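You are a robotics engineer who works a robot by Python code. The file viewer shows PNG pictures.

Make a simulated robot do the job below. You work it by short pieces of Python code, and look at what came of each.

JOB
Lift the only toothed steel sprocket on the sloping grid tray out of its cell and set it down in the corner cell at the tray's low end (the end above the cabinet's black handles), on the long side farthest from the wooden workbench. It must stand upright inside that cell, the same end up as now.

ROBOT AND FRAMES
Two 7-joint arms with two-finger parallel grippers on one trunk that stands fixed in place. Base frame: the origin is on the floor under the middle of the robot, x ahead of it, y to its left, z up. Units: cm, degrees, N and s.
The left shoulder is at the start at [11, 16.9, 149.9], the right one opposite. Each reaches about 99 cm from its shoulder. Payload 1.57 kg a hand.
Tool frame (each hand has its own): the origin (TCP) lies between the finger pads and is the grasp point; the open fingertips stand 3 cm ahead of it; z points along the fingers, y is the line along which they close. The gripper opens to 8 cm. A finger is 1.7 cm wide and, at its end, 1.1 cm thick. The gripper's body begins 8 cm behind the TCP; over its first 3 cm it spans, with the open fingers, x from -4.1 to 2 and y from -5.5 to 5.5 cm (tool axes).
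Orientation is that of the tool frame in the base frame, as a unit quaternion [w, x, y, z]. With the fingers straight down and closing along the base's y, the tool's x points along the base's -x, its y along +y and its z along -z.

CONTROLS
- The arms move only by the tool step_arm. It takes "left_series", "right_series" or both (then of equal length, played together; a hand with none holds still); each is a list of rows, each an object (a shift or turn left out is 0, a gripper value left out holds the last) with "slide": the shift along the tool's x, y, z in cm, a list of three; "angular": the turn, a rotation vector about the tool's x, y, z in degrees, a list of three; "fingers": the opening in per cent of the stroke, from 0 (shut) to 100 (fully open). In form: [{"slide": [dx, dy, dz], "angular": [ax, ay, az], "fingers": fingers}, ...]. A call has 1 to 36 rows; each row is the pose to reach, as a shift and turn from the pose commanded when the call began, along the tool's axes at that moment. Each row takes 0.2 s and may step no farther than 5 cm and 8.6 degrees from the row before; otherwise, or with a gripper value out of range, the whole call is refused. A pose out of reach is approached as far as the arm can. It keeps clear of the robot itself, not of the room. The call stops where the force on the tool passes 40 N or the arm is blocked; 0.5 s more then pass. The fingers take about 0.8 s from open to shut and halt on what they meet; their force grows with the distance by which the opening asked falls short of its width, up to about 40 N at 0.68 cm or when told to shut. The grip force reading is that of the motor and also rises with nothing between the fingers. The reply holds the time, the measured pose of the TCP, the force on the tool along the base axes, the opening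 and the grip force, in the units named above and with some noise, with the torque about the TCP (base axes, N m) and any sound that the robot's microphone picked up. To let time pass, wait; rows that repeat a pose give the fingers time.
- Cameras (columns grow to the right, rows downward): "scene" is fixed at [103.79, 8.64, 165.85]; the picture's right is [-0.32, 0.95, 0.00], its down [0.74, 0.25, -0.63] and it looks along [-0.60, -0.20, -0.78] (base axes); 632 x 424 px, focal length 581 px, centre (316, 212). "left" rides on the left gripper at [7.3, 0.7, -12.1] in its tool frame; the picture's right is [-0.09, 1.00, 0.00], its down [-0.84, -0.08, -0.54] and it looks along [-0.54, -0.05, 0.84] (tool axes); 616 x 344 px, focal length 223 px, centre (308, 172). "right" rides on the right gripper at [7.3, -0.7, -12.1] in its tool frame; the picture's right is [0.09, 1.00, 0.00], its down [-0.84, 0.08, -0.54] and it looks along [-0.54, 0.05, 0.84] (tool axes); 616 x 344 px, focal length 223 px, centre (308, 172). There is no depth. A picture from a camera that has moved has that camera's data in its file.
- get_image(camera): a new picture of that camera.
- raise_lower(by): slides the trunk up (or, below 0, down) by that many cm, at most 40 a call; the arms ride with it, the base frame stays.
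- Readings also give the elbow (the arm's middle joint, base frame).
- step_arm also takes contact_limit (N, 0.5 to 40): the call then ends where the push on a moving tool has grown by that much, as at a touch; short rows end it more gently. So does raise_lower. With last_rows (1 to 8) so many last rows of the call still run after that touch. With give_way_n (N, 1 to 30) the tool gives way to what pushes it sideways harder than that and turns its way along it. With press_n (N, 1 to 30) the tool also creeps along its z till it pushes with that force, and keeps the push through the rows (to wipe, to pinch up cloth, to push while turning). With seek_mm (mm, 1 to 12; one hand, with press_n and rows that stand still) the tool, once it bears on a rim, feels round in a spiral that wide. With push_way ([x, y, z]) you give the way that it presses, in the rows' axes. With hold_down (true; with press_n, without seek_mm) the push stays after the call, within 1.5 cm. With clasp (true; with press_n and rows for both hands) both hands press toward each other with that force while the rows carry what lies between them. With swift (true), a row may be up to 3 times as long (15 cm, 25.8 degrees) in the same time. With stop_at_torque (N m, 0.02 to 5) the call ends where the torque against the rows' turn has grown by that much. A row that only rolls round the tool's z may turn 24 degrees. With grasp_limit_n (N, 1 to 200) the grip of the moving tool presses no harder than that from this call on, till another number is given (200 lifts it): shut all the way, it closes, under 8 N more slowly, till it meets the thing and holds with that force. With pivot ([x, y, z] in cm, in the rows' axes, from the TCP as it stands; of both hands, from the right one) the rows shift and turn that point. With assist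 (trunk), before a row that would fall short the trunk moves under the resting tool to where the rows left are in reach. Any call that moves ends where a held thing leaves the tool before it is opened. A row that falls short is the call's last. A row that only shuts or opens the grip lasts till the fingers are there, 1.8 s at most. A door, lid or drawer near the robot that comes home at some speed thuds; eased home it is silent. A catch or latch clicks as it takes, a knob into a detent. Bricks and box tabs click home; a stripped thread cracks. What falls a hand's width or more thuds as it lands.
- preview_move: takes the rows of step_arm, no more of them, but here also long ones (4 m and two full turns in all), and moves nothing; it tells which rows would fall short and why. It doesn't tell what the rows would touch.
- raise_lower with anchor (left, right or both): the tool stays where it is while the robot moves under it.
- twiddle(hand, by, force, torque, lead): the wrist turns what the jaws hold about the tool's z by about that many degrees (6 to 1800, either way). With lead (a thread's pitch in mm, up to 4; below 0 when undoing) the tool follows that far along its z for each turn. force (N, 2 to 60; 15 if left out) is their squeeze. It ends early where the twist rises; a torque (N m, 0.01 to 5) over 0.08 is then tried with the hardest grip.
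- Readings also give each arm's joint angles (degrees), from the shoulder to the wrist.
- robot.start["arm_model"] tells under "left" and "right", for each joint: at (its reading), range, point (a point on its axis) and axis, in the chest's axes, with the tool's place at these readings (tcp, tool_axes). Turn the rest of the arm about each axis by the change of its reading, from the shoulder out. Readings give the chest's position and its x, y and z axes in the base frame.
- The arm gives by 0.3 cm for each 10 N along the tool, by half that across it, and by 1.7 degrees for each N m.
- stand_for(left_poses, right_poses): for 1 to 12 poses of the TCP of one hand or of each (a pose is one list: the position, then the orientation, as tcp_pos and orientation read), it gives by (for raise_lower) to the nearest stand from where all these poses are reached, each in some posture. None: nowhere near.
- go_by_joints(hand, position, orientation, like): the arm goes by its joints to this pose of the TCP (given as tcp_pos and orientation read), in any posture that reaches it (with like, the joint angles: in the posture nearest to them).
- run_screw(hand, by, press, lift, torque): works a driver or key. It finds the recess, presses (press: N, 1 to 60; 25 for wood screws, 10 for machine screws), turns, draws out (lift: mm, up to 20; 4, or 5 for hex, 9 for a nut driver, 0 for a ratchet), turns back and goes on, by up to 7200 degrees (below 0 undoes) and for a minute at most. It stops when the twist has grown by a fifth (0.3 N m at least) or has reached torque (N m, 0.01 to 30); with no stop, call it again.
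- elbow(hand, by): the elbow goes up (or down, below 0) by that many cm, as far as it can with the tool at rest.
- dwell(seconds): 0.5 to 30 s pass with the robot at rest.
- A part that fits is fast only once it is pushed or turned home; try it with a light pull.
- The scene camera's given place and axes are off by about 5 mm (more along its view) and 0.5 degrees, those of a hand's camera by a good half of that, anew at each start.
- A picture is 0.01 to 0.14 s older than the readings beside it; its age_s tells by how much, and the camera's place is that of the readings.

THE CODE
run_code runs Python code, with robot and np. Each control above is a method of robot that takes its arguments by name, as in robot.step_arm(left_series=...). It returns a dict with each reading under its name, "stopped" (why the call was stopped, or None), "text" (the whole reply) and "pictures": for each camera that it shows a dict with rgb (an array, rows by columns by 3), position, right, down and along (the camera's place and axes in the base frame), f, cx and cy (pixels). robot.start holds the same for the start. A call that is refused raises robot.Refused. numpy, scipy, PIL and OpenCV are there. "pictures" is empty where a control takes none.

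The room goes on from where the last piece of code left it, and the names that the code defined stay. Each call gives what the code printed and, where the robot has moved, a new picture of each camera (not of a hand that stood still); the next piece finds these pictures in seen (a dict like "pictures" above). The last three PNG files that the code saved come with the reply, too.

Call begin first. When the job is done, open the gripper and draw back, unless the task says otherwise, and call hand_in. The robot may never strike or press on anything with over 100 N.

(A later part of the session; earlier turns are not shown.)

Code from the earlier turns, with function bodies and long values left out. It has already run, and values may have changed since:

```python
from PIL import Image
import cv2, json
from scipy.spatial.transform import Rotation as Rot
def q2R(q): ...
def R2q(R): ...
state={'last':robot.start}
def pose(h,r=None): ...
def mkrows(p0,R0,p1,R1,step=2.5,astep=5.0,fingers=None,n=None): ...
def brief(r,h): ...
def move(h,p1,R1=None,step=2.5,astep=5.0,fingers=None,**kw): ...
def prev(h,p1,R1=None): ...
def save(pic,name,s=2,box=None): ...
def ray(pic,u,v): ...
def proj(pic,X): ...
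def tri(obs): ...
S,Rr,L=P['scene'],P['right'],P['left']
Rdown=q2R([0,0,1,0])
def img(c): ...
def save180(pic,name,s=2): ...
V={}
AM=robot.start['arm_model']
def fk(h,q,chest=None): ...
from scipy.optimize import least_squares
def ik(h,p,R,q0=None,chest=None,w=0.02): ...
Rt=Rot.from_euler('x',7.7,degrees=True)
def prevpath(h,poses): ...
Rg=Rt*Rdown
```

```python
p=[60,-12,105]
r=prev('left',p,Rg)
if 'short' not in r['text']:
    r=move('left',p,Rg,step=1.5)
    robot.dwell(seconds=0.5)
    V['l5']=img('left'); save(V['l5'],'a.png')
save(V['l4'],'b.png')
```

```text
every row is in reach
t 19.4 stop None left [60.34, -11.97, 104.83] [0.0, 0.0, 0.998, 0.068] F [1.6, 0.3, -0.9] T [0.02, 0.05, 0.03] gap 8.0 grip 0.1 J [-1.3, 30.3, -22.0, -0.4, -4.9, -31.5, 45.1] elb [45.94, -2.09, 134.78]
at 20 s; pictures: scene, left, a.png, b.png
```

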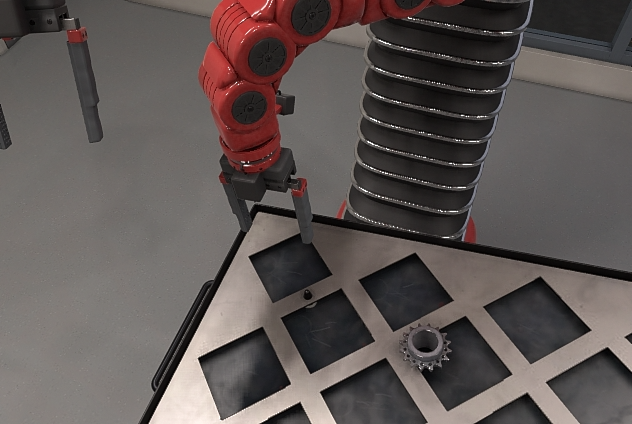

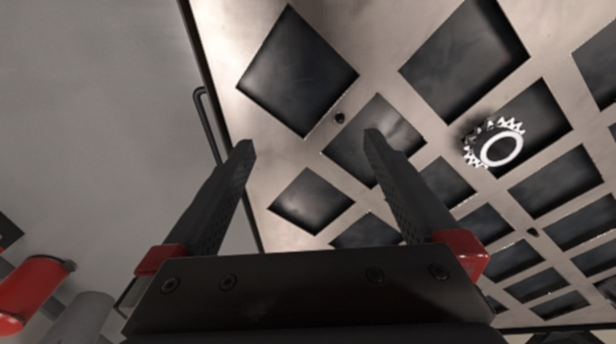

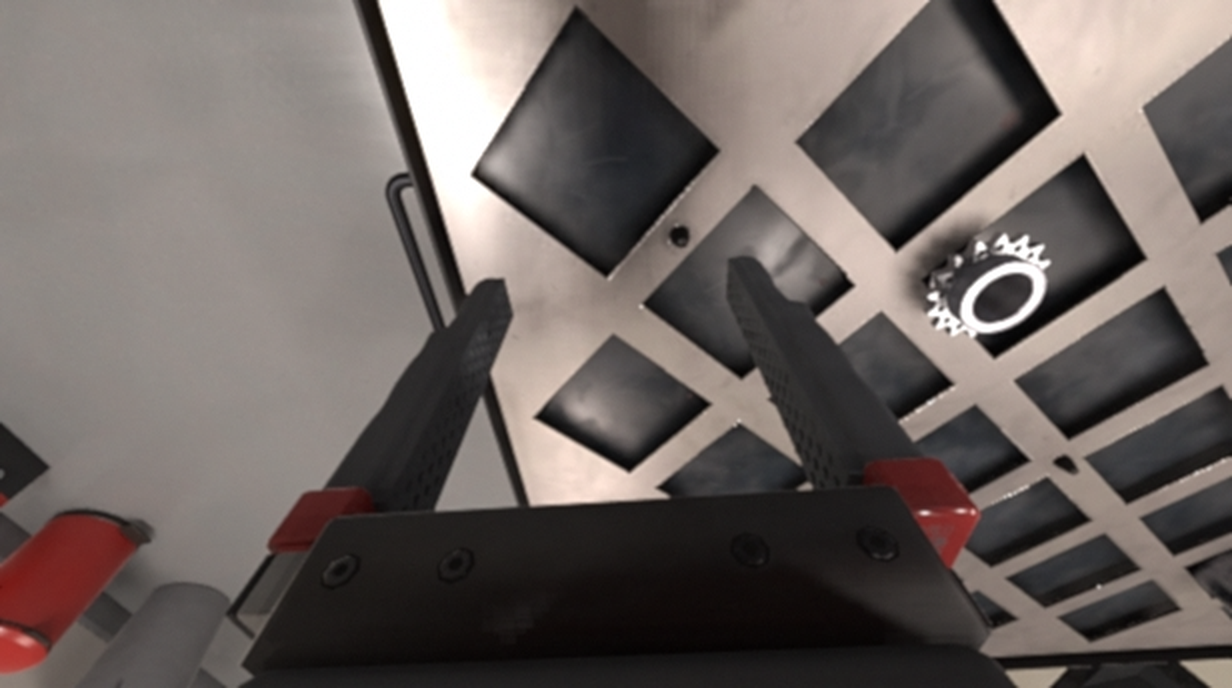

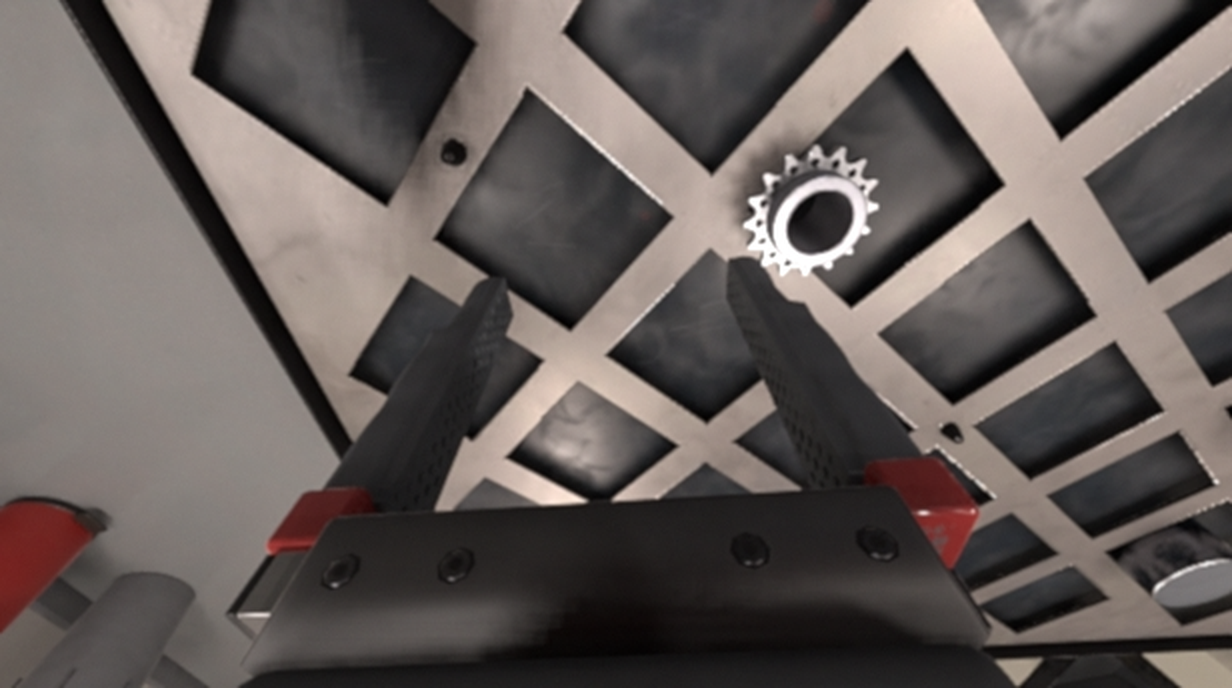

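```python
V['s0']=S;V['r0']=Rr;V['l0']=L
def onplane(pic,u,v,p0,n):
    o,d=ray(pic,u,v); return o+d*((np.array(p0)-o)@n)/(d@n)
n0=np.array([0,-0.134,0.991]);p0=np.array([57.8,-4.15,91.78])
sc={'Alo':(249,256.5),'Ane':(305,231),'Ahi':(332,274),'Afa':(273.5,302.5),
'Blo':(281,317.5),'Bne':(341,288),'Bhi':(375,341),'Bfa':(311,373),
'Clo':(359,280),'Cne':(415.5,253),'Chi':(453.5,300),'Cfa':(393,331),
'Dne':(466,316),'Dhi':(512.5,374),'Dfa':(448,410.5),
'Elo':(484,307),'Ene':(540.5,277),'Ehi':(591,330),'Efa':(531,363),
'Flo':(198,358),'Fne':(263,327),'Fhi':(290.5,384),'Ffa':(221.5,419),
'Glo':(320,392.5),'Gne':(386,358),'Hne':(528,393),'Ine':(607,347),'Ilo':(546.5,382)}
X0={k:onplane(S,*v,p0,n0) for k,v in sc.items()}
def corner_fit(pic,k,X):
    # fit the two edges that meet at the corner
    g=cv2.cvtColor(pic['rgb'],cv2.COLOR_RGB2GRAY).astype(np.float32)
    from scipy.ndimage import map_coordinates
    ex=np.array([1.,0,0]);ey=np.cross(n0,ex)
    dirs={'lo':[ex+ey,-ex+ey],'hi':[ex-ey,-ex-ey],'ne':[ex+ey,ex-ey],'fa':[-ex+ey,-ex-ey]}[k[1:]]
    c=proj(pic,X); H,W=g.shape
    if not(6<c[0]<W-6 and 6<c[1]<H-6): return None
    lines=[]
    for i,d in enumerate(dirs):
        d=d/np.linalg.norm(d); inn=dirs[1-i]/np.linalg.norm(dirs[1-i])
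        pts=[]
        for s in np.linspace(0.9,4.0,12):
            a=proj(pic,X+d*s); t=proj(pic,X+d*(s+.1))-a; t/=np.linalg.norm(t); nn=np.array([-t[1],t[0]])
            if nn@(proj(pic,X+d*s+inn*.1)-a)<0: nn=-nn
            ts=np.arange(-5,5.01,0.25); pp=a+ts[:,None]*nn
            if pp.min()<1 or pp[:,0].max()>W-2 or pp[:,1].max()>H-2: continue
            pr=map_coordinates(g,[pp[:,1]-.5,pp[:,0]-.5],order=3,mode='nearest')
            gr=-np.gradient(pr); j=gr.argmax()
            if j<2 or j>len(ts)-3 or gr[j]<4: continue
            w=np.clip(gr[max(0,j-4):j+5]-0.5*gr[j],0,None)
            pts.append(a+nn*(w@ts[max(0,j-4):j+5])/w.sum())
        if len(pts)<9: return None
        pts=np.array(pts);m=pts.mean(0);u,s,vt=np.linalg.svd(pts-m)
        if s[1]/np.sqrt(len(pts))>0.25: return None
        lines.append((vt[1],vt[1]@m))
    q=np.linalg.solve(np.array([l[0] for l in lines]),np.array([l[1] for l in lines]))
    return q if np.linalg.norm(q-c)<7 else None
obs=[]
for vn,pic in V.items():
    if vn=='room': continue
    cnt=0
    for k,X in X0.items():
        q=corner_fit(pic,k,X)
        if q is not None: obs.append((vn,k,q));cnt+=1
    print(vn,cnt)
keys=[k for k in X0 if sum(o[1]==k for o in obs)>=2]
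obs=[o for o in obs if o[1] in keys]
def corr(pic,c):
    B=np.array([pic['right'],pic['down'],pic['along']]).T
    U,_,Vt=np.linalg.svd(B);B=U@Vt
    B2=B@Rot.from_rotvec(c[3:6],degrees=True).as_matrix()
    o=dict(pic);o.update(position=np.array(pic['position'])+B@c[:3],right=B2[:,0],down=B2[:,1],along=B2[:,2]);return o
ci={'s':0,'l':1,'r':2}
def unpack(x):
    return x[:18].reshape(3,6),x[18:21],x[21:].reshape(-1,2)
def P3(pl,xy): return np.array([xy[0],xy[1],pl[0]+pl[1]*(xy[0]-60)+pl[2]*xy[1]])
def res(x):
    C,pl,XY=unpack(x); pc={vn:corr(V[vn],C[ci[vn[0]]]) for vn in V}
    r=[(proj(pc[vn],P3(pl,XY[keys.index(k)]))-q)/0.4 for vn,k,q in obs]
    pr=np.r_[C[0]/[.5,.5,.8,.5,.5,.5],C[1]/[.3,.3,.3,.3,.3,.3],C[2]/[.3,.3,.3,.3,.3,.3]]
    return np.r_[np.concatenate(r),pr]
x0=np.r_[np.zeros(18),92.3,0,0.135,np.concatenate([X0[k][:2] for k in keys])]
s=least_squares(res,x0,loss='soft_l1')
C,pl,XY=unpack(s.x);print(np.round(C,2),pl,np.degrees(np.arctan(pl[1:])))
rr=res(s.x)[:-18].reshape(-1,2)*.4
for vn in V:
    m=[o[0]==vn for o in obs]
    if any(m): print(vn,np.round(np.sqrt((rr[m]**2).mean()),2),np.round(rr[m].mean(0),2))
G={k:P3(pl,XY[i]) for i,k in enumerate(keys)}
for k in G: print(k,np.round(G[k],2))
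```

```text
r1 19
l1 17
l2 7
l3 12
l4 11
l5 15
s0 27
r0 19
l0 19
[[ 0.16  0.23 -0.46 -0.2   0.02 -0.09]
 [ 0.35  0.42  0.15  0.43 -0.27 -0.1 ]
 [ 0.12  0.14  0.15  0.09  0.01  0.08]] [ 9.20413383e+01 -2.19411100e-03  1.20032343e-01] [-0.1257131   6.84460024]
r1 0.3 [ 0.04 -0.05]
l1 0.84 [0.35 0.94]
l2 0.36 [-0.23 -0.25]
l3 0.58 [0.62 0.1 ]
l4 0.87 [-1.07 -0.45]
l5 0.46 [0.11 0.05]
s0 0.38 [ 0.02 -0.01]
r0 0.17 [-0.02  0.02]
l0 0.44 [-0.27 -0.31]
Alo [ 57.95 -17.79  89.91]
Ahi [58.02 -3.81 91.59]
Afa [ 64.95 -10.82  90.73]
Blo [67.01 -8.8  90.97]
Bne [59.99 -1.8  91.83]
Bhi [67.05  5.25 92.66]
Bfa [74.05 -1.81 91.79]
Clo [57.94  0.18 92.07]
Cne [51.    7.24 92.93]
Chi [57.99 14.23 93.75]
Cfa [65.03  7.24 92.9 ]
Dne [60.1  16.22 93.99]
Dhi [67.1  23.24 94.82]
Dfa [74.08 16.27 93.96]
Elo [58.   18.31 94.24]
Efa [65.03 25.3  95.07]
Flo [ 76.07 -17.8   89.87]
Fne [ 69.08 -10.78  90.73]
Fhi [76.17 -3.82 91.55]
Ffa [ 83.08 -10.77  90.7 ]
Glo [76.15  0.3  92.04]
Gne [69.15  7.2  92.89]
Hne [69.13 25.28 95.06]
Ine [60.05 34.35 96.16]
Ilo [67.09 27.32 95.31]
at 20 s; pictures: none, as the robot has not moved
```

```python
from scipy.ndimage import map_coordinates
vs=[v for v in V if v!='room']
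def unpack2(x):
    return x[:18].reshape(3,6),x[18:21],x[21:21+3*len(vs)].reshape(-1,3),x[21+3*len(vs):].reshape(-1,2)
def cams(x):
    C,pl,D,XY=unpack2(x); pc={}
    for i,vn in enumerate(vs):
        c=corr(V[vn],C[ci[vn[0]]]); c['position']=c['position']+D[i]*(vn[0]!='s'); pc[vn]=c
    return pc
def res2(x):
    C,pl,D,XY=unpack2(x); pc=cams(x)
    r=[(proj(pc[vn],P3(pl,XY[keys.index(k)]))-q)/0.25 for vn,k,q in obs]
    pr=np.r_[C[0]/[.3,.3,.6,.4,.4,.4],C[1]/[.2,.2,.2,.25,.25,.25],C[2]/[.2,.2,.2,.25,.25,.25],D.ravel()/0.08]
    return np.r_[np.concatenate(r),pr]
s2=least_squares(res2,np.r_[s.x[:21],np.zeros(3*len(vs)),s.x[21:]],loss='soft_l1')
C,pl,D,XY=unpack2(s2.x);print(np.round(C,2),pl,np.degrees(np.arctan(pl[1:])),np.round(D,2))
print('rms',np.sqrt(((res2(s2.x)[:2*len(obs)]*.25)**2).mean()))
G={k:P3(pl,XY[i]) for i,k in enumerate(keys)}
PC=cams(s2.x)
n=np.array([-pl[1],-pl[2],1]);n/=np.linalg.norm(n);ex=np.array([1,0,pl[1]]);ex/=np.linalg.norm(ex);ey=np.cross(n,ex)
def circ(c,r,N=48):
    a=np.linspace(0,2*np.pi,N,endpoint=False); return c+r*(np.outer(np.cos(a),ex)+np.outer(np.sin(a),ey))
def edgepts(pic,c,r,sign,rng=3):
    g=cv2.cvtColor(pic['rgb'],cv2.COLOR_RGB2GRAY).astype(np.float32)
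    a=proj(pic,circ(c,r));b=proj(pic,circ(c,r+.05));out=[]
    for p,q in zip(a,b):
        nn=(q-p)/np.linalg.norm(q-p);ts=np.arange(-rng,rng+.01,.25);pp=p+ts[:,None]*nn
        gr=sign*np.gradient(map_coordinates(g,[pp[:,1]-.5,pp[:,0]-.5],order=3));j=gr.argmax()
        if 0<j<len(ts)-1 and gr[j]>3: out.append(pp[j])
    return np.array(out)
def fitcirc(views,c,r,sign,its=3):
    for it in range(its):
        E={vn:edgepts(views[vn],c,r,sign) for vn in views}
        def f(x):
            o=[]
            for vn,e in E.items():
                for u,v in e:
                    X=onplane(views[vn],u,v,x[:3],n);o.append(np.linalg.norm(X-x[:3])-x[3])
            return np.array(o)/0.05
        ss=least_squares(f,np.r_[c,r],loss='soft_l1');c=ss.x[:3];r=ss.x[3]
    return c,r,np.sqrt((ss.fun**2).mean())*.05
def pix(vn,x,y):
    u,v=proj(V[vn],[66.7,11.3,95 if vn!='l1' else 96]).astype(int); return PC[vn],u-60+x/8,v-50+y/8
c0,e=tri([pix('l1',493,416),pix('l2',467,440),pix('l3',485,453),pix('l4',570,450)]);print(c0,e)
vw={k:PC[k] for k in('l1','l2','l3','l4','l5','s0','r0')}
ct,rb,e=fitcirc(vw,c0,1.5,1);print('bore',ct,rb,e,'height over plate',(ct-G['Dne'])@n)
print('hub',fitcirc({k:PC[k] for k in('l1','l3','l4','l5')},ct,2.1,-1,1))
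# tooth tips
for ob in ([('l2',775,385),('l3',765,380),('l1',733,372)],[('l3',545,138),('l4',750,198),('l1',566,158)],[('l3',435,133),('l4',660,148),('l1',468,155)],[('l3',232,354),('l4',345,255),('l1',287,333)]):
    X,e=tri([pix(*o) for o in ob]);d=X-ct;print(np.round(X,2),e,'below top',-d@n,'r',np.linalg.norm(d-n*(d@n)))
for k in ('Alo','Ahi','Afa','Dne','Dhi','Dfa'): print(k,np.round(G[k],2))
```

```text
[[ 0.04 -0.02 -0.25 -0.38  0.06 -0.17]
 [ 0.15  0.14  0.04  0.01 -0.14  0.07]
 [ 0.01 -0.03  0.03 -0.07  0.03  0.07]] [9.19338636e+01 4.84374626e-03 1.24270269e-01] [0.27752405 7.0838454 ] [[-0.03  0.03 -0.  ]
 [ 0.16  0.07 -0.06]
 [ 0.   -0.01  0.09]
 [ 0.05  0.11  0.09]
 [-0.02 -0.07 -0.06]
 [-0.03 -0.    0.03]
 [ 0.    0.    0.  ]
 [ 0.01 -0.04 -0.01]
 [-0.09 -0.06 -0.04]]
rms 0.27671603882040824
[66.93824023 11.53332965 96.77616153] [array([-0.1,  0.1]), array([-0. ,  0.2]), array([ 0.1, -0.2]), array([ 0., -0.])]
bore [67.030316   11.52895248 96.72238113] 1.6235945533085534 0.03963297915829714 height over plate 3.296364561622104
hub (array([67.01809641, 11.5409197 , 96.69225179]), np.float64(2.2474427546860896), np.float64(0.05778768868283649))
[66.95 15.16 95.63] [array([0., 0.]), array([-0.1,  0.2]), array([ 0.1, -0.2])] below top 1.5311885664510148 r 3.4715764254850483
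[63.59 12.87 97.31] [array([0.4, 3.3]), array([ 0.7, -5.4]), array([0. , 1.8])] below top -0.4350736331232112 r 3.7153169166389763
[63.24 11.66 97.37] [array([-0.4,  1.6]), array([ 0. , -1.5]), array([ 0.6, -0. ])] below top -0.6402144600087405 r 3.789849446336873
[65.14  8.72 96.34] [array([-1.4, -3.7]), array([0.6, 8.5]), array([-0.3, -3.9])] below top 0.027602509954446557 r 3.4077885246543724
Alo [ 57.89 -17.86  89.7 ]
Ahi [57.93 -3.87 91.44]
Afa [ 64.92 -10.88  90.61]
Dne [60.03 16.18 93.94]
Dhi [67.04 23.16 94.85]
Dfa [74.   16.16 94.01]
at 20 s; pictures: none, as the robot has not moved
```

```python
tips={'l3':[(232,354),(260,255),(335,178),(435,133),(545,138),(650,195),(725,278),(765,380),(765,478),(715,568),(250,458)],
'l4':[(345,255),(438,178),(550,140),(662,148),(750,198),(800,283),(805,385),(283,362),(262,462),(280,552),(338,625),(415,662),(510,662)],
'l2':[(625,172),(718,265),(775,385),(782,490),(750,582),(688,648),(595,683),(500,682)]}
def f(x):
    o=[]
    for vn,t in tips.items():
        for a in t:
            X=onplane(*pix(vn,*a),ct-n*x[0],n);o.append(np.linalg.norm(X-(ct-n*x[0]))-x[1])
    return o
ss=least_squares(f,[1.5,3.3]);print('teeth depth, r',ss.x,np.std(ss.fun))
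bot={'l1':[(445,340),(470,395),(530,420),(585,405)],'l3':[(435,370),(480,420),(545,435),(585,420)],'l2':[(472,340),(490,410),(540,470)]}
def f(x):
    o=[]
    for vn,t in bot.items():
        for a in t:
            X=onplane(*pix(vn,*a),ct-n*x[0],n);o.append(np.linalg.norm(X-(ct-n*x[0]))-1.55)
    return o
sb=least_squares(f,[4.5]);print('bore depth',sb.x,np.std(sb.fun))
Dlo=G['Dne']+G['Dfa']-G['Dhi'];print('axis from low corner',(ct-Dlo)@ex,(ct-Dlo)@ey)
r=prev('left',ct+n*8,Rg)
```

```text
teeth depth, r [1.36281804 3.4716415 ] 0.03763580999172107
bore depth [4.66319805] 0.03726786978030104
axis from low corner 0.06450035298581575 2.7792047643247293
every row is in reach
at 20 s; pictures: scene
```

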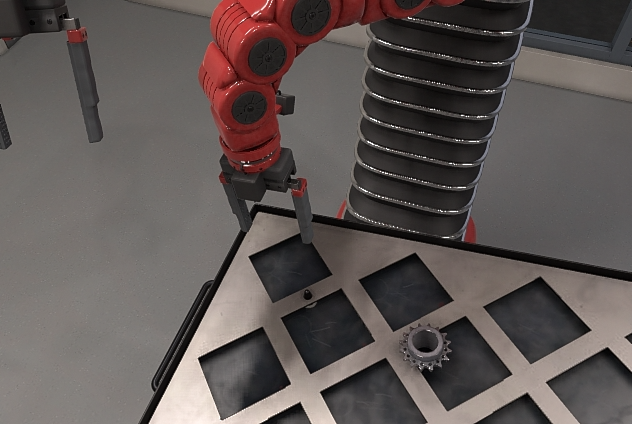

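```python
Rg=Rot.from_matrix(np.array([-ex,ey,-n]).T)
print(R2q(Rg))
r=move('left',ct+n*8,Rg,step=1.5)
r=move('left',ct+n*4.5,Rg,step=0.8,contact_limit=4)
r=robot.dwell(seconds=0.6);state['last']=r;brief(r,'left')
V['l6']=img('left');pc=corr(V['l6'],C[1])
print(fitcirc({'a':pc,'b':PC['l4'],'c':PC['l2']},ct,1.62,1))
def overlay(pic,curves,name,s=4,box=(190,40,430,220)):
    im=np.array(Image.fromarray(pic['rgb']).crop(box).resize(((box[2]-box[0])*s,(box[3]-box[1])*s),Image.LANCZOS))
    for X,col in curves:
        for u,v in (proj(pic,X).reshape(-1,2)-box[:2])*s: cv2.circle(im,(int(u),int(v)),2,col,-1)
    Image.fromarray(im).save(name)
p,R=pose('left')
ft=np.array([p+R.apply([x,y,3]) for x in(-.85,0,.85) for y in(-4,4,-5.1,5.1)])
overlay(pc,[(circ(ct,1.62),(255,0,0)),(circ(ct,2.25),(0,255,0)),(circ(ct-1.36*n,3.47),(0,100,255)),(ft,(255,255,0))],'a.png')
```

```text
[0.0024172258620075667, -0.00014961747940027517, 0.9980869799480597, 0.06177794988426872]
t 23.6 stop None left [66.83, 10.31, 104.66] [0.0, 0.0, 0.998, 0.06] F [0.3, -0.5, 0.3] T [-0.01, -0.04, -0.03] gap 8.0 grip 0.1 J [31.8, 32.2, -28.7, -2.7, -0.6, -28.6, 25.2] elb [49.33, 14.87, 136.4]
t 25.5 stop None left [66.76, 11.22, 101.28] [0.002, 0.0, 0.998, 0.062] F [-0.7, -0.8, 0.9] T [-0.01, 0.02, 0.02] gap 8.0 grip 0.0 J [29.7, 31.5, -26.9, -4.0, -3.2, -26.3, 24.7] elb [49.84, 14.67, 134.39]
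t 26.1 stop None left [66.76, 11.22, 101.24] [0.002, 0.0, 0.998, 0.062] F [0.5, 0.0, 0.0] T [0.01, 0.0, 0.01] gap 8.0 grip 0.0 J [29.6, 31.5, -26.8, -4.0, -3.3, -26.3, 24.7] elb [49.61, 14.78, 134.29]
(array([67.00803226, 11.50044861, 96.7463444 ]), np.float64(1.6174560646179728), np.float64(0.04051789174338416))
at 26 s; pictures: scene, left, a.png
```

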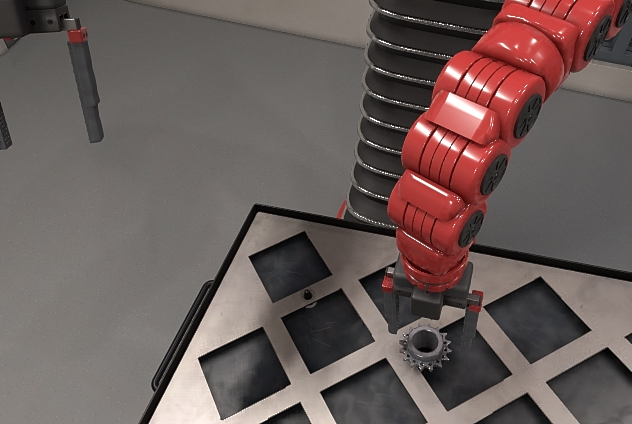

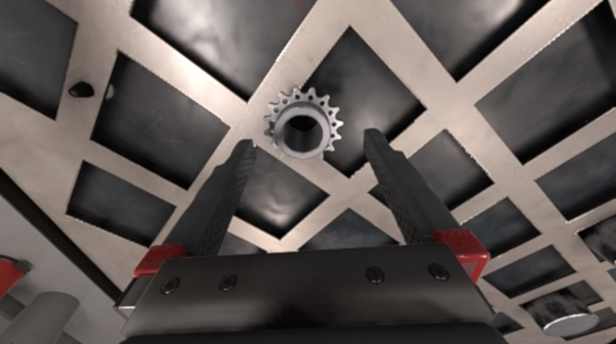

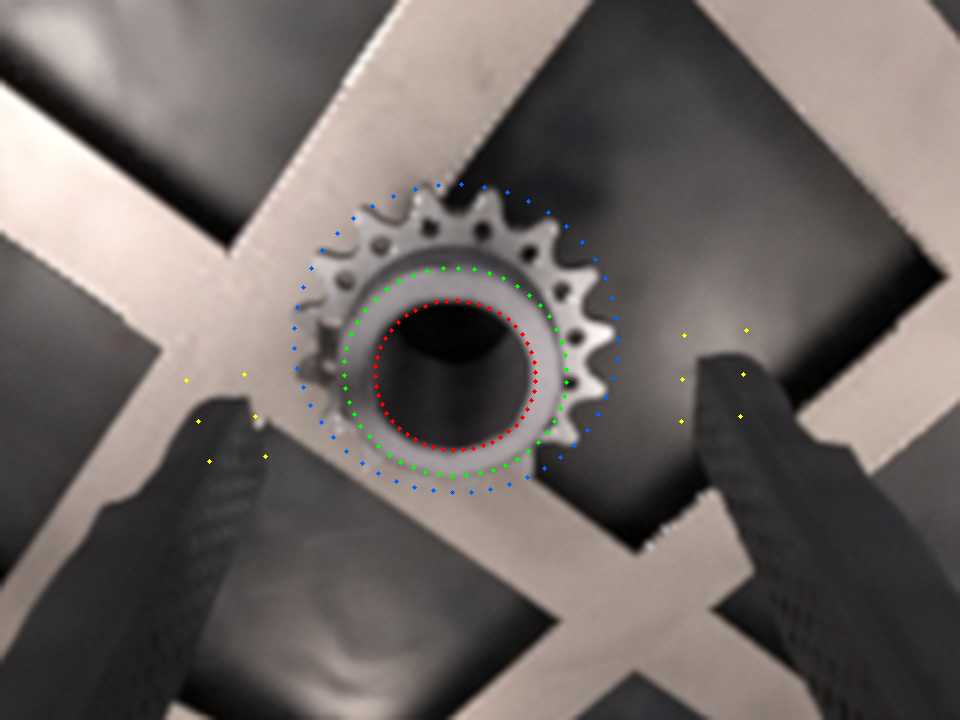

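```python
ct=np.array([67.02,11.52,96.73])
def rel(h='left'):
    p,R=pose(h);d=p-ct;return np.round([d@ex,d@ey,d@n],2)
def settle(h='left',t=0.5):
    r=robot.dwell(seconds=t);state['last']=r;brief(r,h);return r
r=move('left',ct+n*3.7+ey*0.05,Rg,step=0.25,fingers=78);settle();print(rel())
r=move('left',ct+n*1.9+ey*0.05,Rg,step=0.25,contact_limit=3);settle();print(rel())
V['l7']=img('left');pc=corr(V['l7'],C[1])
overlay(pc,[(circ(ct,1.62),(255,0,0)),(circ(ct,2.25),(0,255,0))],'a.png')
save(img('scene'),'s.png',6,(360,280,500,400))
```

```text
t 27.3 stop None left [67.09, 11.21, 100.55] [0.001, 0.0, 0.998, 0.063] F [0.5, -0.6, -0.9] T [0.05, 0.01, 0.0] gap 6.2 grip 0.1 J [27.7, 31.0, -25.5, -3.9, -4.6, -26.2, 24.4] elb [50.16, 14.48, 133.58]
t 27.8 stop None left [67.08, 11.21, 100.53] [0.001, 0.0, 0.998, 0.063] F [-0.3, -0.2, 0.0] T [-0.01, 0.03, 0.03] gap 6.2 grip 0.0 J [27.7, 31.0, -25.6, -3.9, -4.6, -26.2, 24.4] elb [50.16, 14.48, 133.58]
[0.08 0.16 3.81]
t 29.9 stop None left [67.15, 11.37, 98.41] [0.001, 0.0, 0.998, 0.063] F [0.7, 0.0, 0.1] T [0.0, 0.0, -0.01] gap 6.2 grip 0.1 J [25.3, 30.1, -23.7, -4.1, -6.9, -25.5, 23.8] elb [50.0, 14.4, 132.13]
t 30.4 stop None left [67.17, 11.36, 98.43] [0.001, 0.0, 0.998, 0.063] F [-0.6, 0.6, 0.6] T [-0.02, 0.03, -0.01] gap 6.2 grip 0.1 J [25.4, 30.1, -23.7, -4.1, -6.9, -25.4, 23.8] elb [50.0, 14.4, 132.13]
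[0.16 0.05 1.71]
at 30 s; pictures: scene, left, a.png, s.png
```

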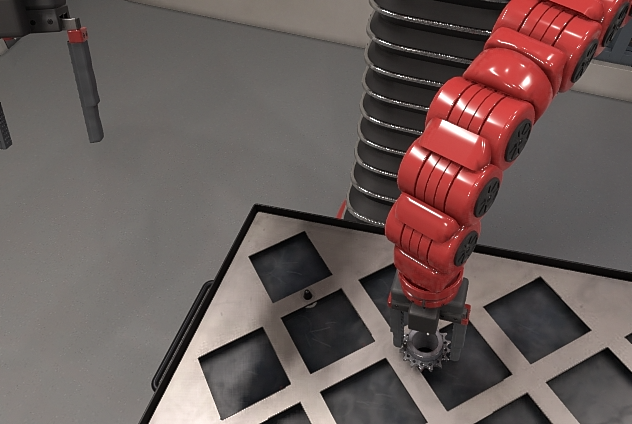

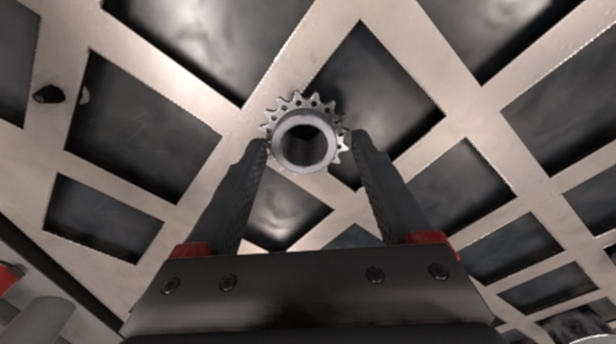

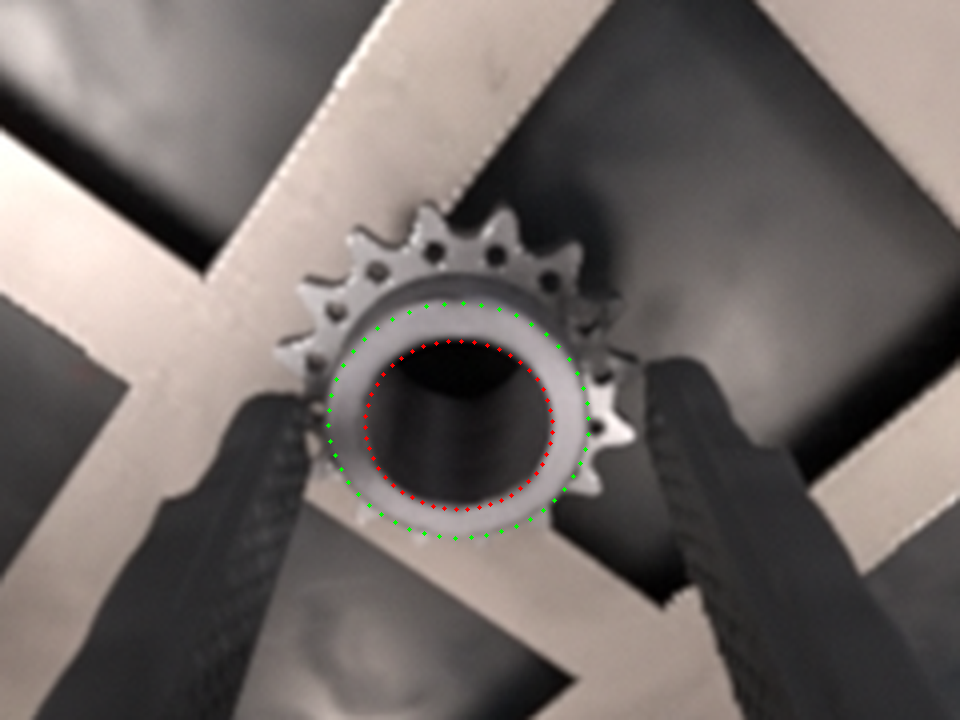

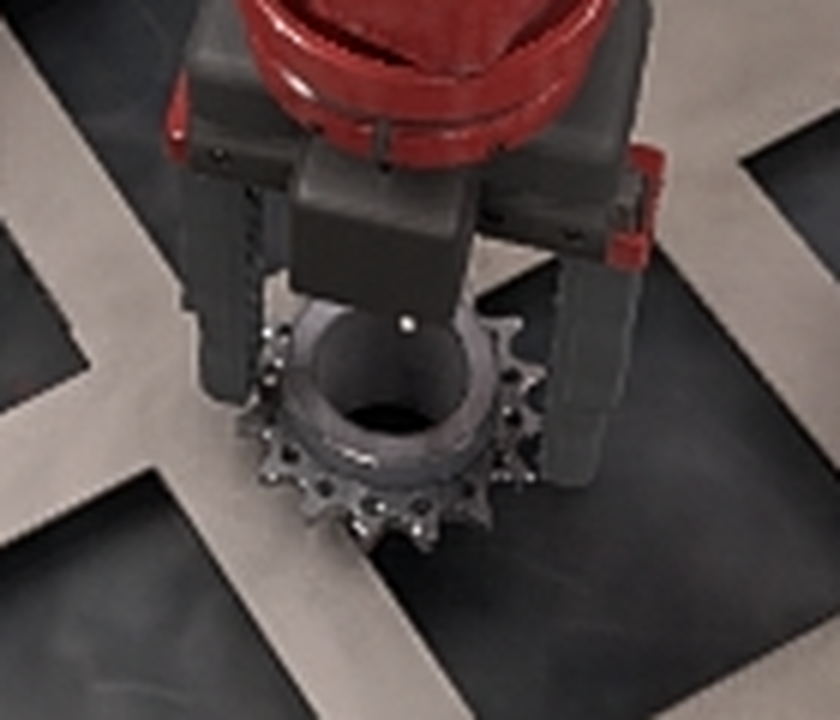

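```python
p,R=pose('left')
pb=dict(pc);pb['rgb']=(255*np.clip(pc['rgb']/255.*2.2,0,1)**0.8).astype(np.uint8)
ft=np.array([p+R.apply([x,y,z]) for x in(-.85,.85) for y in(-3.12,3.12) for z in np.arange(-5,3.01,.5)])
overlay(pb,[(ft,(255,255,0)),(np.array([ct-n*t for t in np.arange(0,1.4,.3)]),(255,0,0)),(p+R.apply([0,0,3]),(0,255,255))],'a.png',6,(200,90,420,260))
save(pb,'b.png',6,(200,90,420,260))
```

```text
at 30 s; pictures: a.png, b.png
```

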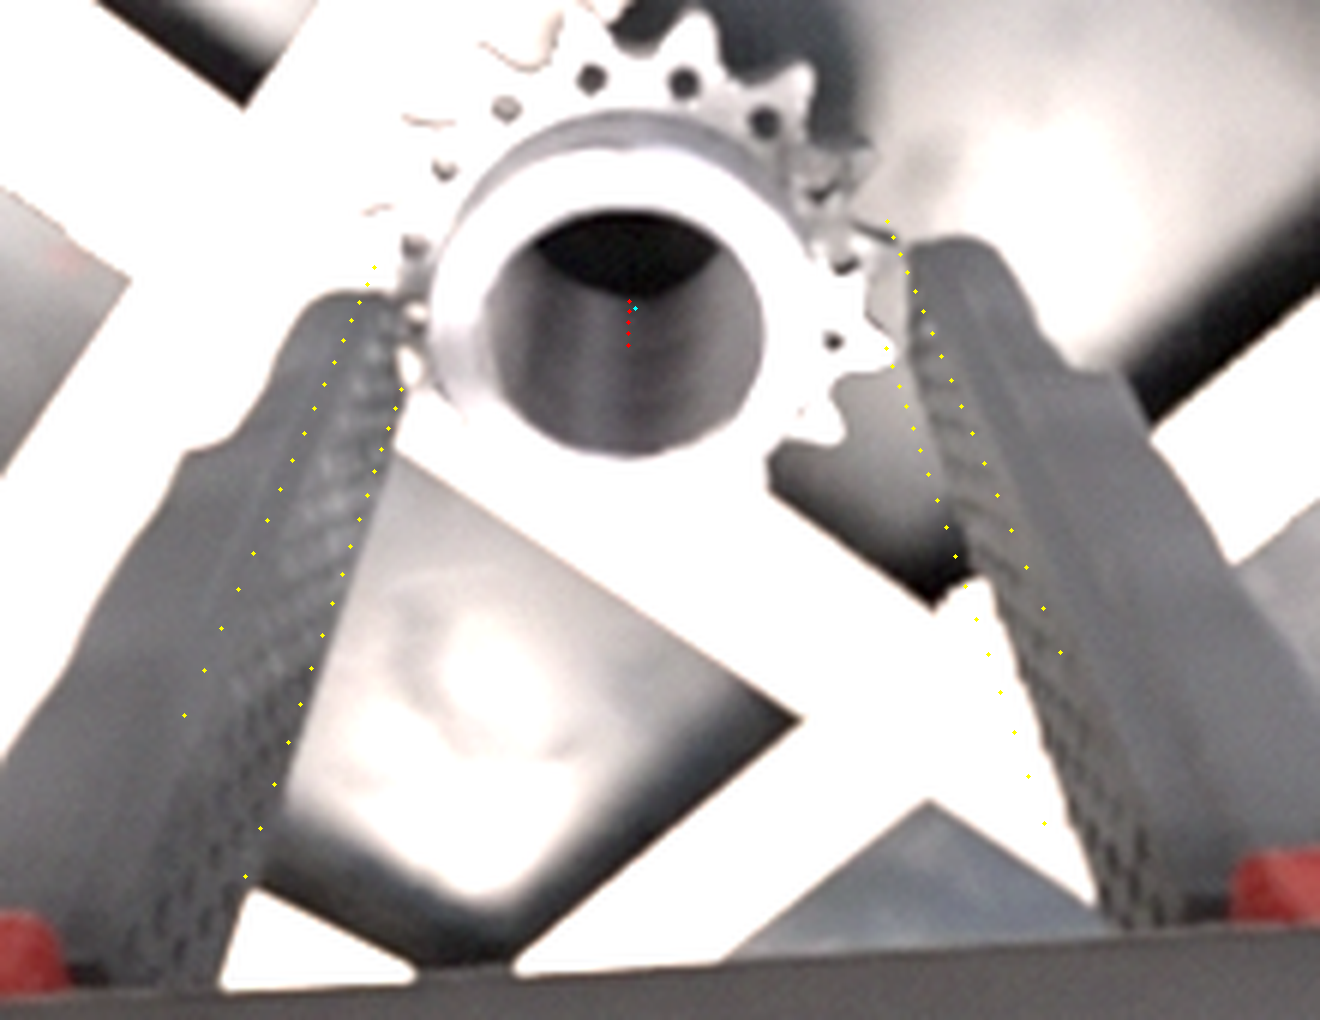

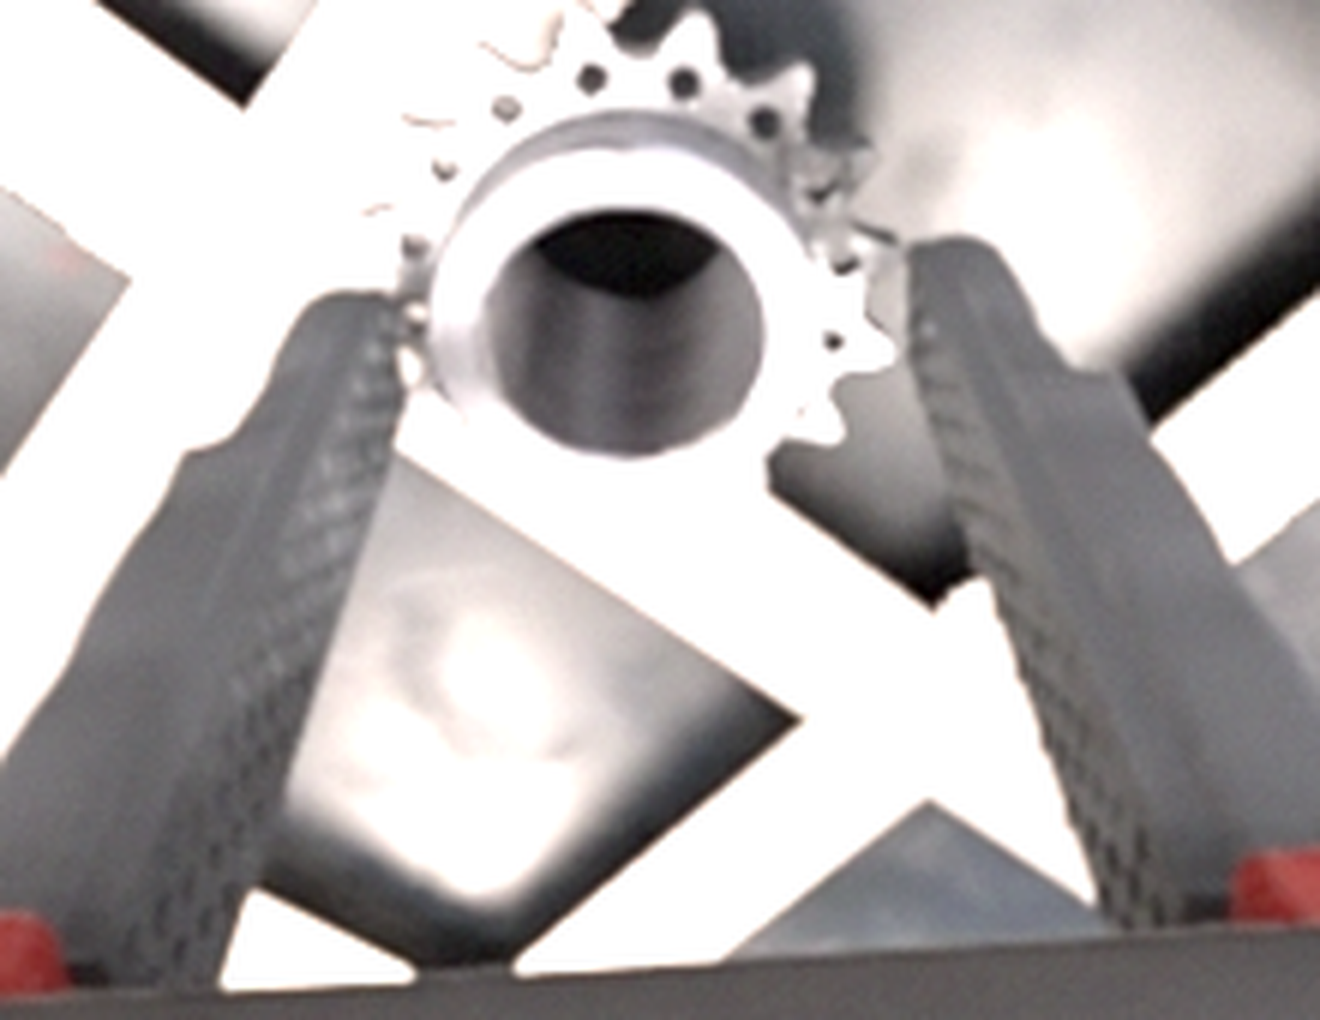

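```python
def step(rows,h='left',**kw):
    r=robot.step_arm(**{h+'_series':rows},**kw);state['last']=r;brief(r,h)
    if r['stopped'] or 'sound' in r['text']: print(r['text'])
    return r
step([{'slide':[0.1,-0.13,-0.1]},{'slide':[0.2,-0.27,-0.1]},{'slide':[0.2,-0.27,-0.1]}]);settle();print(rel())
step([{'fingers':66}]);settle()
V['l8']=img('left');save(V['l8'],'a.png',6,(220,70,400,210))
```

```text
t 31.1 stop None left [67.01, 11.05, 98.46] [0.001, 0.0, 0.998, 0.063] F [0.3, 0.9, -0.1] T [-0.04, 0.0, -0.01] gap 6.2 grip 0.2 J [25.8, 30.3, -24.2, -4.2, -6.5, -25.4, 24.4] elb [49.97, 14.44, 132.6]
t 31.6 stop None left [67.01, 11.05, 98.46] [0.001, 0.0, 0.998, 0.063] F [0.0, 0.1, 0.8] T [0.0, 0.01, 0.03] gap 6.2 grip 0.0 J [25.8, 30.3, -24.2, -4.2, -6.5, -25.4, 24.4] elb [49.97, 14.44, 132.6]
[-0.   -0.25  1.77]
t 32.4 stop None left [67.01, 11.05, 98.48] [0.002, 0.0, 0.998, 0.061] F [1.1, 0.8, 0.0] T [0.01, -0.03, 0.0] gap 5.33 grip 0.0 J [26.3, 30.3, -24.5, -4.2, -6.0, -25.3, 24.2] elb [50.25, 14.61, 132.39]
t 32.9 stop None left [67.02, 11.06, 98.49] [0.002, 0.0, 0.998, 0.061] F [0.5, 0.4, -0.2] T [0.0, -0.01, -0.01] gap 5.33 grip 0.1 J [26.3, 30.3, -24.5, -4.2, -6.0, -25.3, 24.2] elb [50.25, 14.61, 132.39]
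at 33 s; pictures: scene, left, a.png
```

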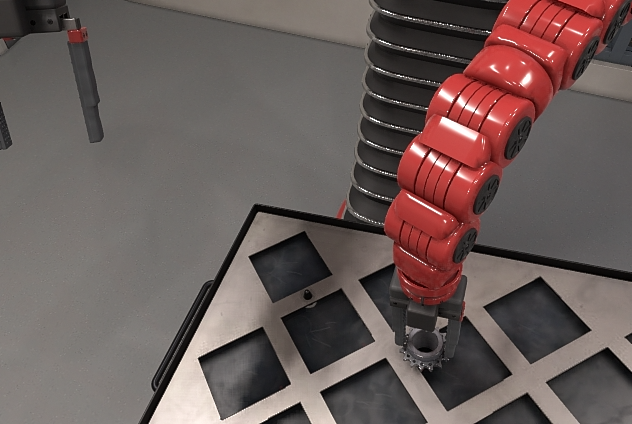

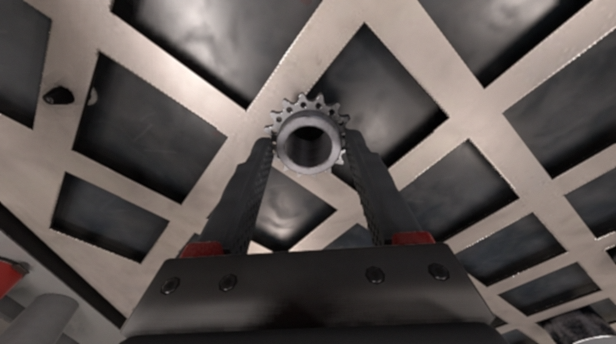

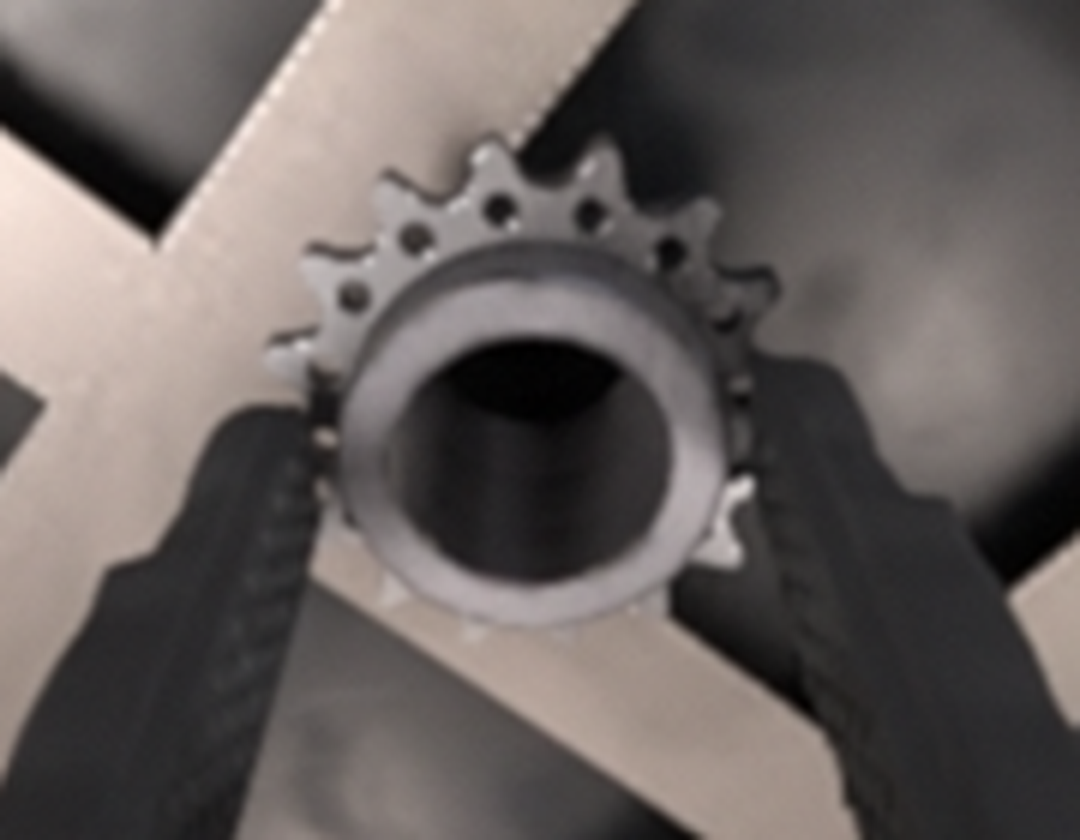

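```python
step([{'fingers':58},{'fingers':54},{'fingers':50},{'fingers':45},{'fingers':40},{'fingers':0}]);settle(t=0.8)
pg,Rgr=pose('left');print(rel())
V['l9']=img('left');save(V['l9'],'a.png',6,(220,70,400,210))
step([{'slide':[0,0,-0.15*i]} for i in range(1,8)],contact_limit=15);settle(t=1.0)
V['l10']=img('left');save(V['l10'],'b.png',6,(220,70,400,210))
```

```text
t 35.2 stop None left [66.98, 11.13, 98.65] [0.005, 0.0, 0.998, 0.063] F [0.4, 0.5, -0.6] T [0.01, -0.01, 0.0] gap 4.55 grip 34.6 J [26.5, 30.5, -24.8, -4.5, -6.0, -25.1, 24.7] elb [49.82, 14.33, 132.48]
t 36.0 stop None left [66.98, 11.12, 98.66] [0.005, 0.0, 0.998, 0.063] F [-0.2, -0.2, -0.2] T [0.0, -0.01, 0.0] gap 4.55 grip 34.5 J [26.6, 30.5, -24.8, -4.5, -5.9, -25.1, 24.7] elb [49.82, 14.33, 132.48]
[-0.03 -0.16  1.96]
t 37.8 stop None left [67.03, 10.94, 99.83] [0.006, 0.0, 0.998, 0.061] F [0.1, 0.3, -2.4] T [0.01, -0.02, 0.02] gap 4.55 grip 34.3 J [27.6, 31.0, -25.6, -4.4, -4.7, -25.5, 24.9] elb [49.79, 14.55, 133.48]
t 38.8 stop None left [67.02, 10.96, 99.83] [0.005, 0.0, 0.998, 0.063] F [-0.1, 0.4, -2.4] T [-0.01, -0.03, 0.01] gap 4.55 grip 34.6 J [27.6, 31.0, -25.6, -4.4, -4.7, -25.5, 24.9] elb [49.79, 14.55, 133.48]
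at 39 s; pictures: scene, left, a.png, b.png
```

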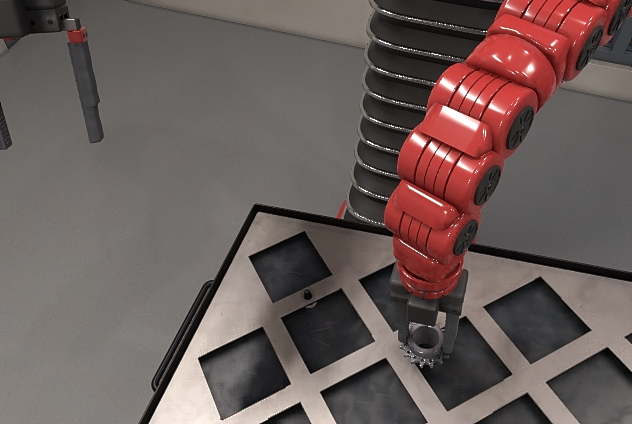

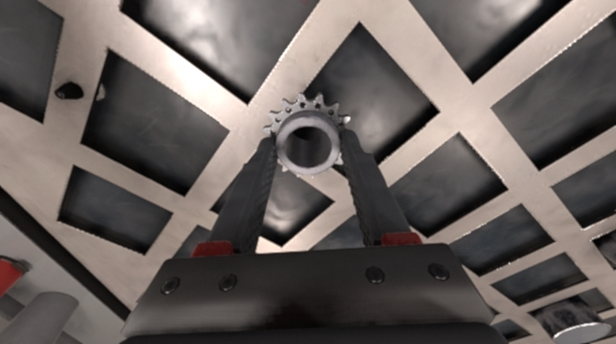

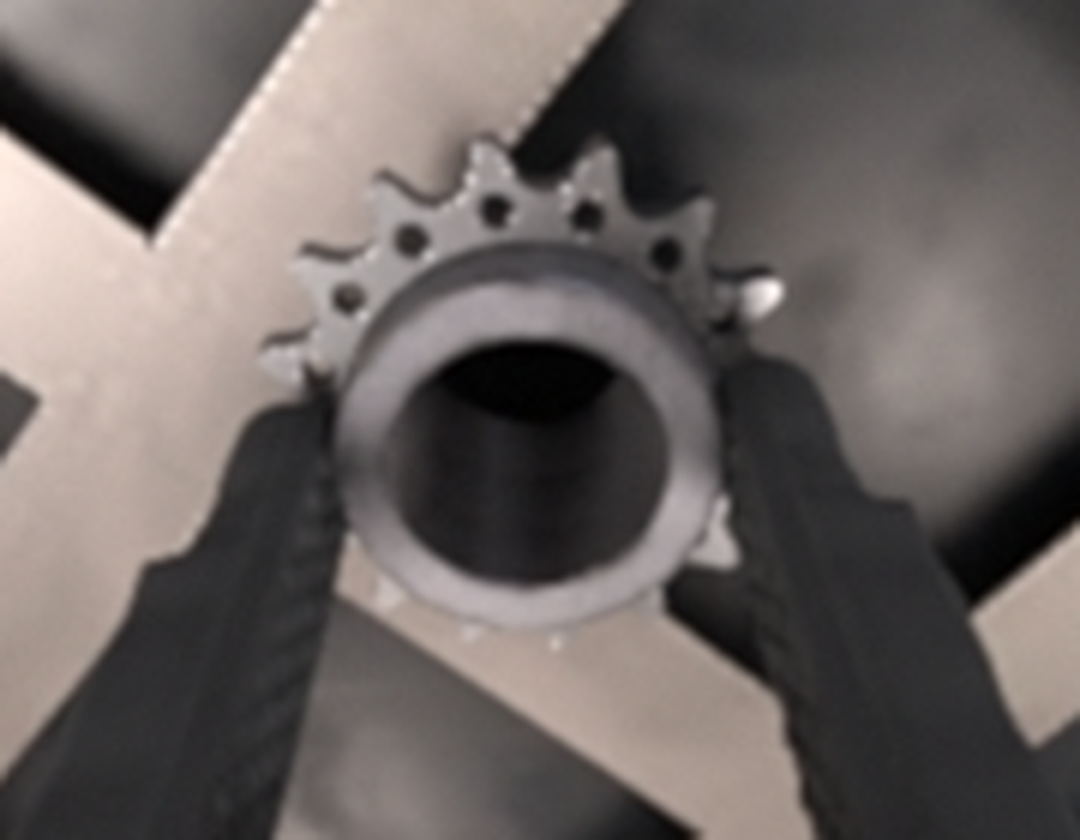

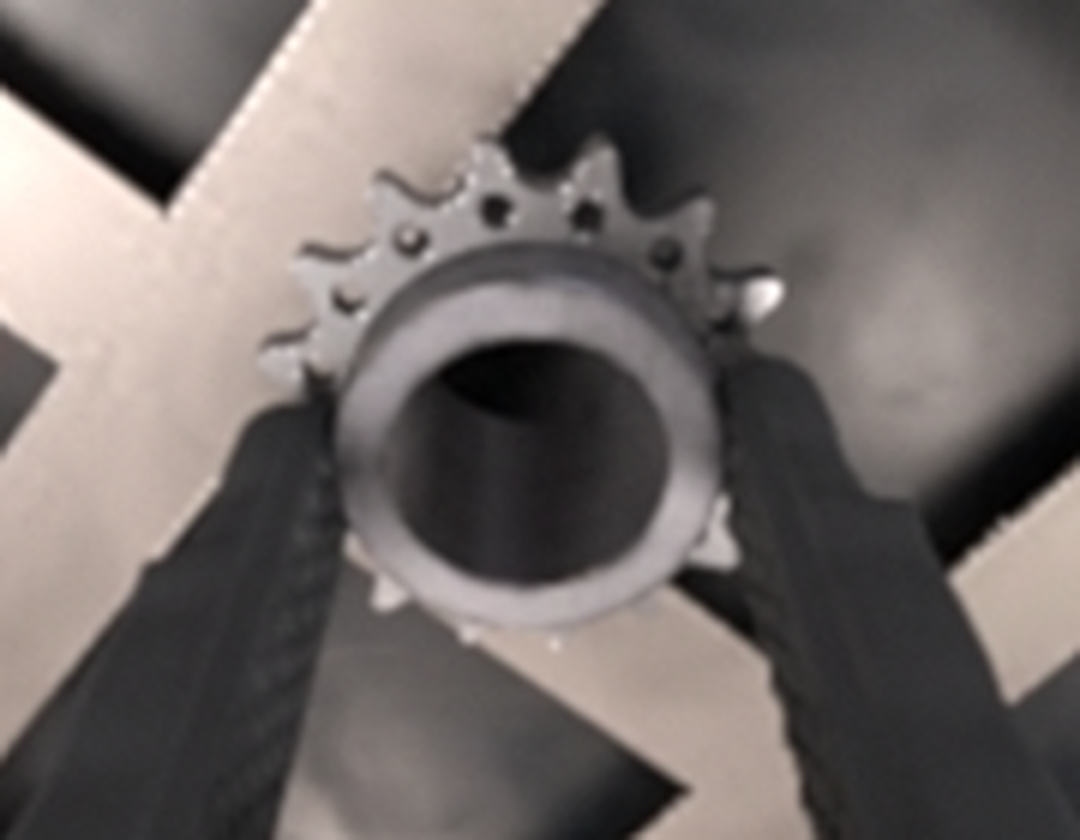

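```python
Ac=(G['Alo']+G['Ahi'])/2
off=pg-(ct-n*((ct-G['Dne'])@n))   # TCP relative to the axis' foot on the plate plane
print(Ac,off@ex,off@ey,off@n)
ptgt=Ac-ey*0.8+off
print(ptgt)
prevpath('left',[(pg+n*6.5,Rgr),(ptgt+n*6.5,Rgr),(ptgt,Rgr)])
step([{'slide':[0,0,-0.6*i]} for i in range(1,10)]);settle()
V['l11']=img('left')
save(img('right'),'a.png',2)
```

```text
[ 57.91291989 -10.86068885  90.57409356] -0.030651210145292037 -0.15891757075187157 5.269844864301316
[ 57.85751117 -12.46216556  95.68525092]
left every row is in reach
t 41.0 stop None left [66.95, 10.22, 104.95] [0.005, 0.0, 0.998, 0.063] F [-0.4, -0.2, -2.9] T [-0.01, -0.04, -0.01] gap 4.55 grip 34.1 J [32.5, 31.4, -29.2, -2.0, -3.3, -28.8, 26.2] elb [49.08, 14.86, 136.35]
t 41.5 stop None left [66.97, 10.19, 104.95] [0.005, 0.0, 0.998, 0.063] F [0.8, 0.2, -1.4] T [0.02, 0.02, 0.01] gap 4.55 grip 33.9 J [32.5, 31.4, -29.2, -2.0, -3.2, -28.8, 26.2] elb [49.08, 14.86, 136.35]
at 41 s; pictures: scene, left, a.png
```

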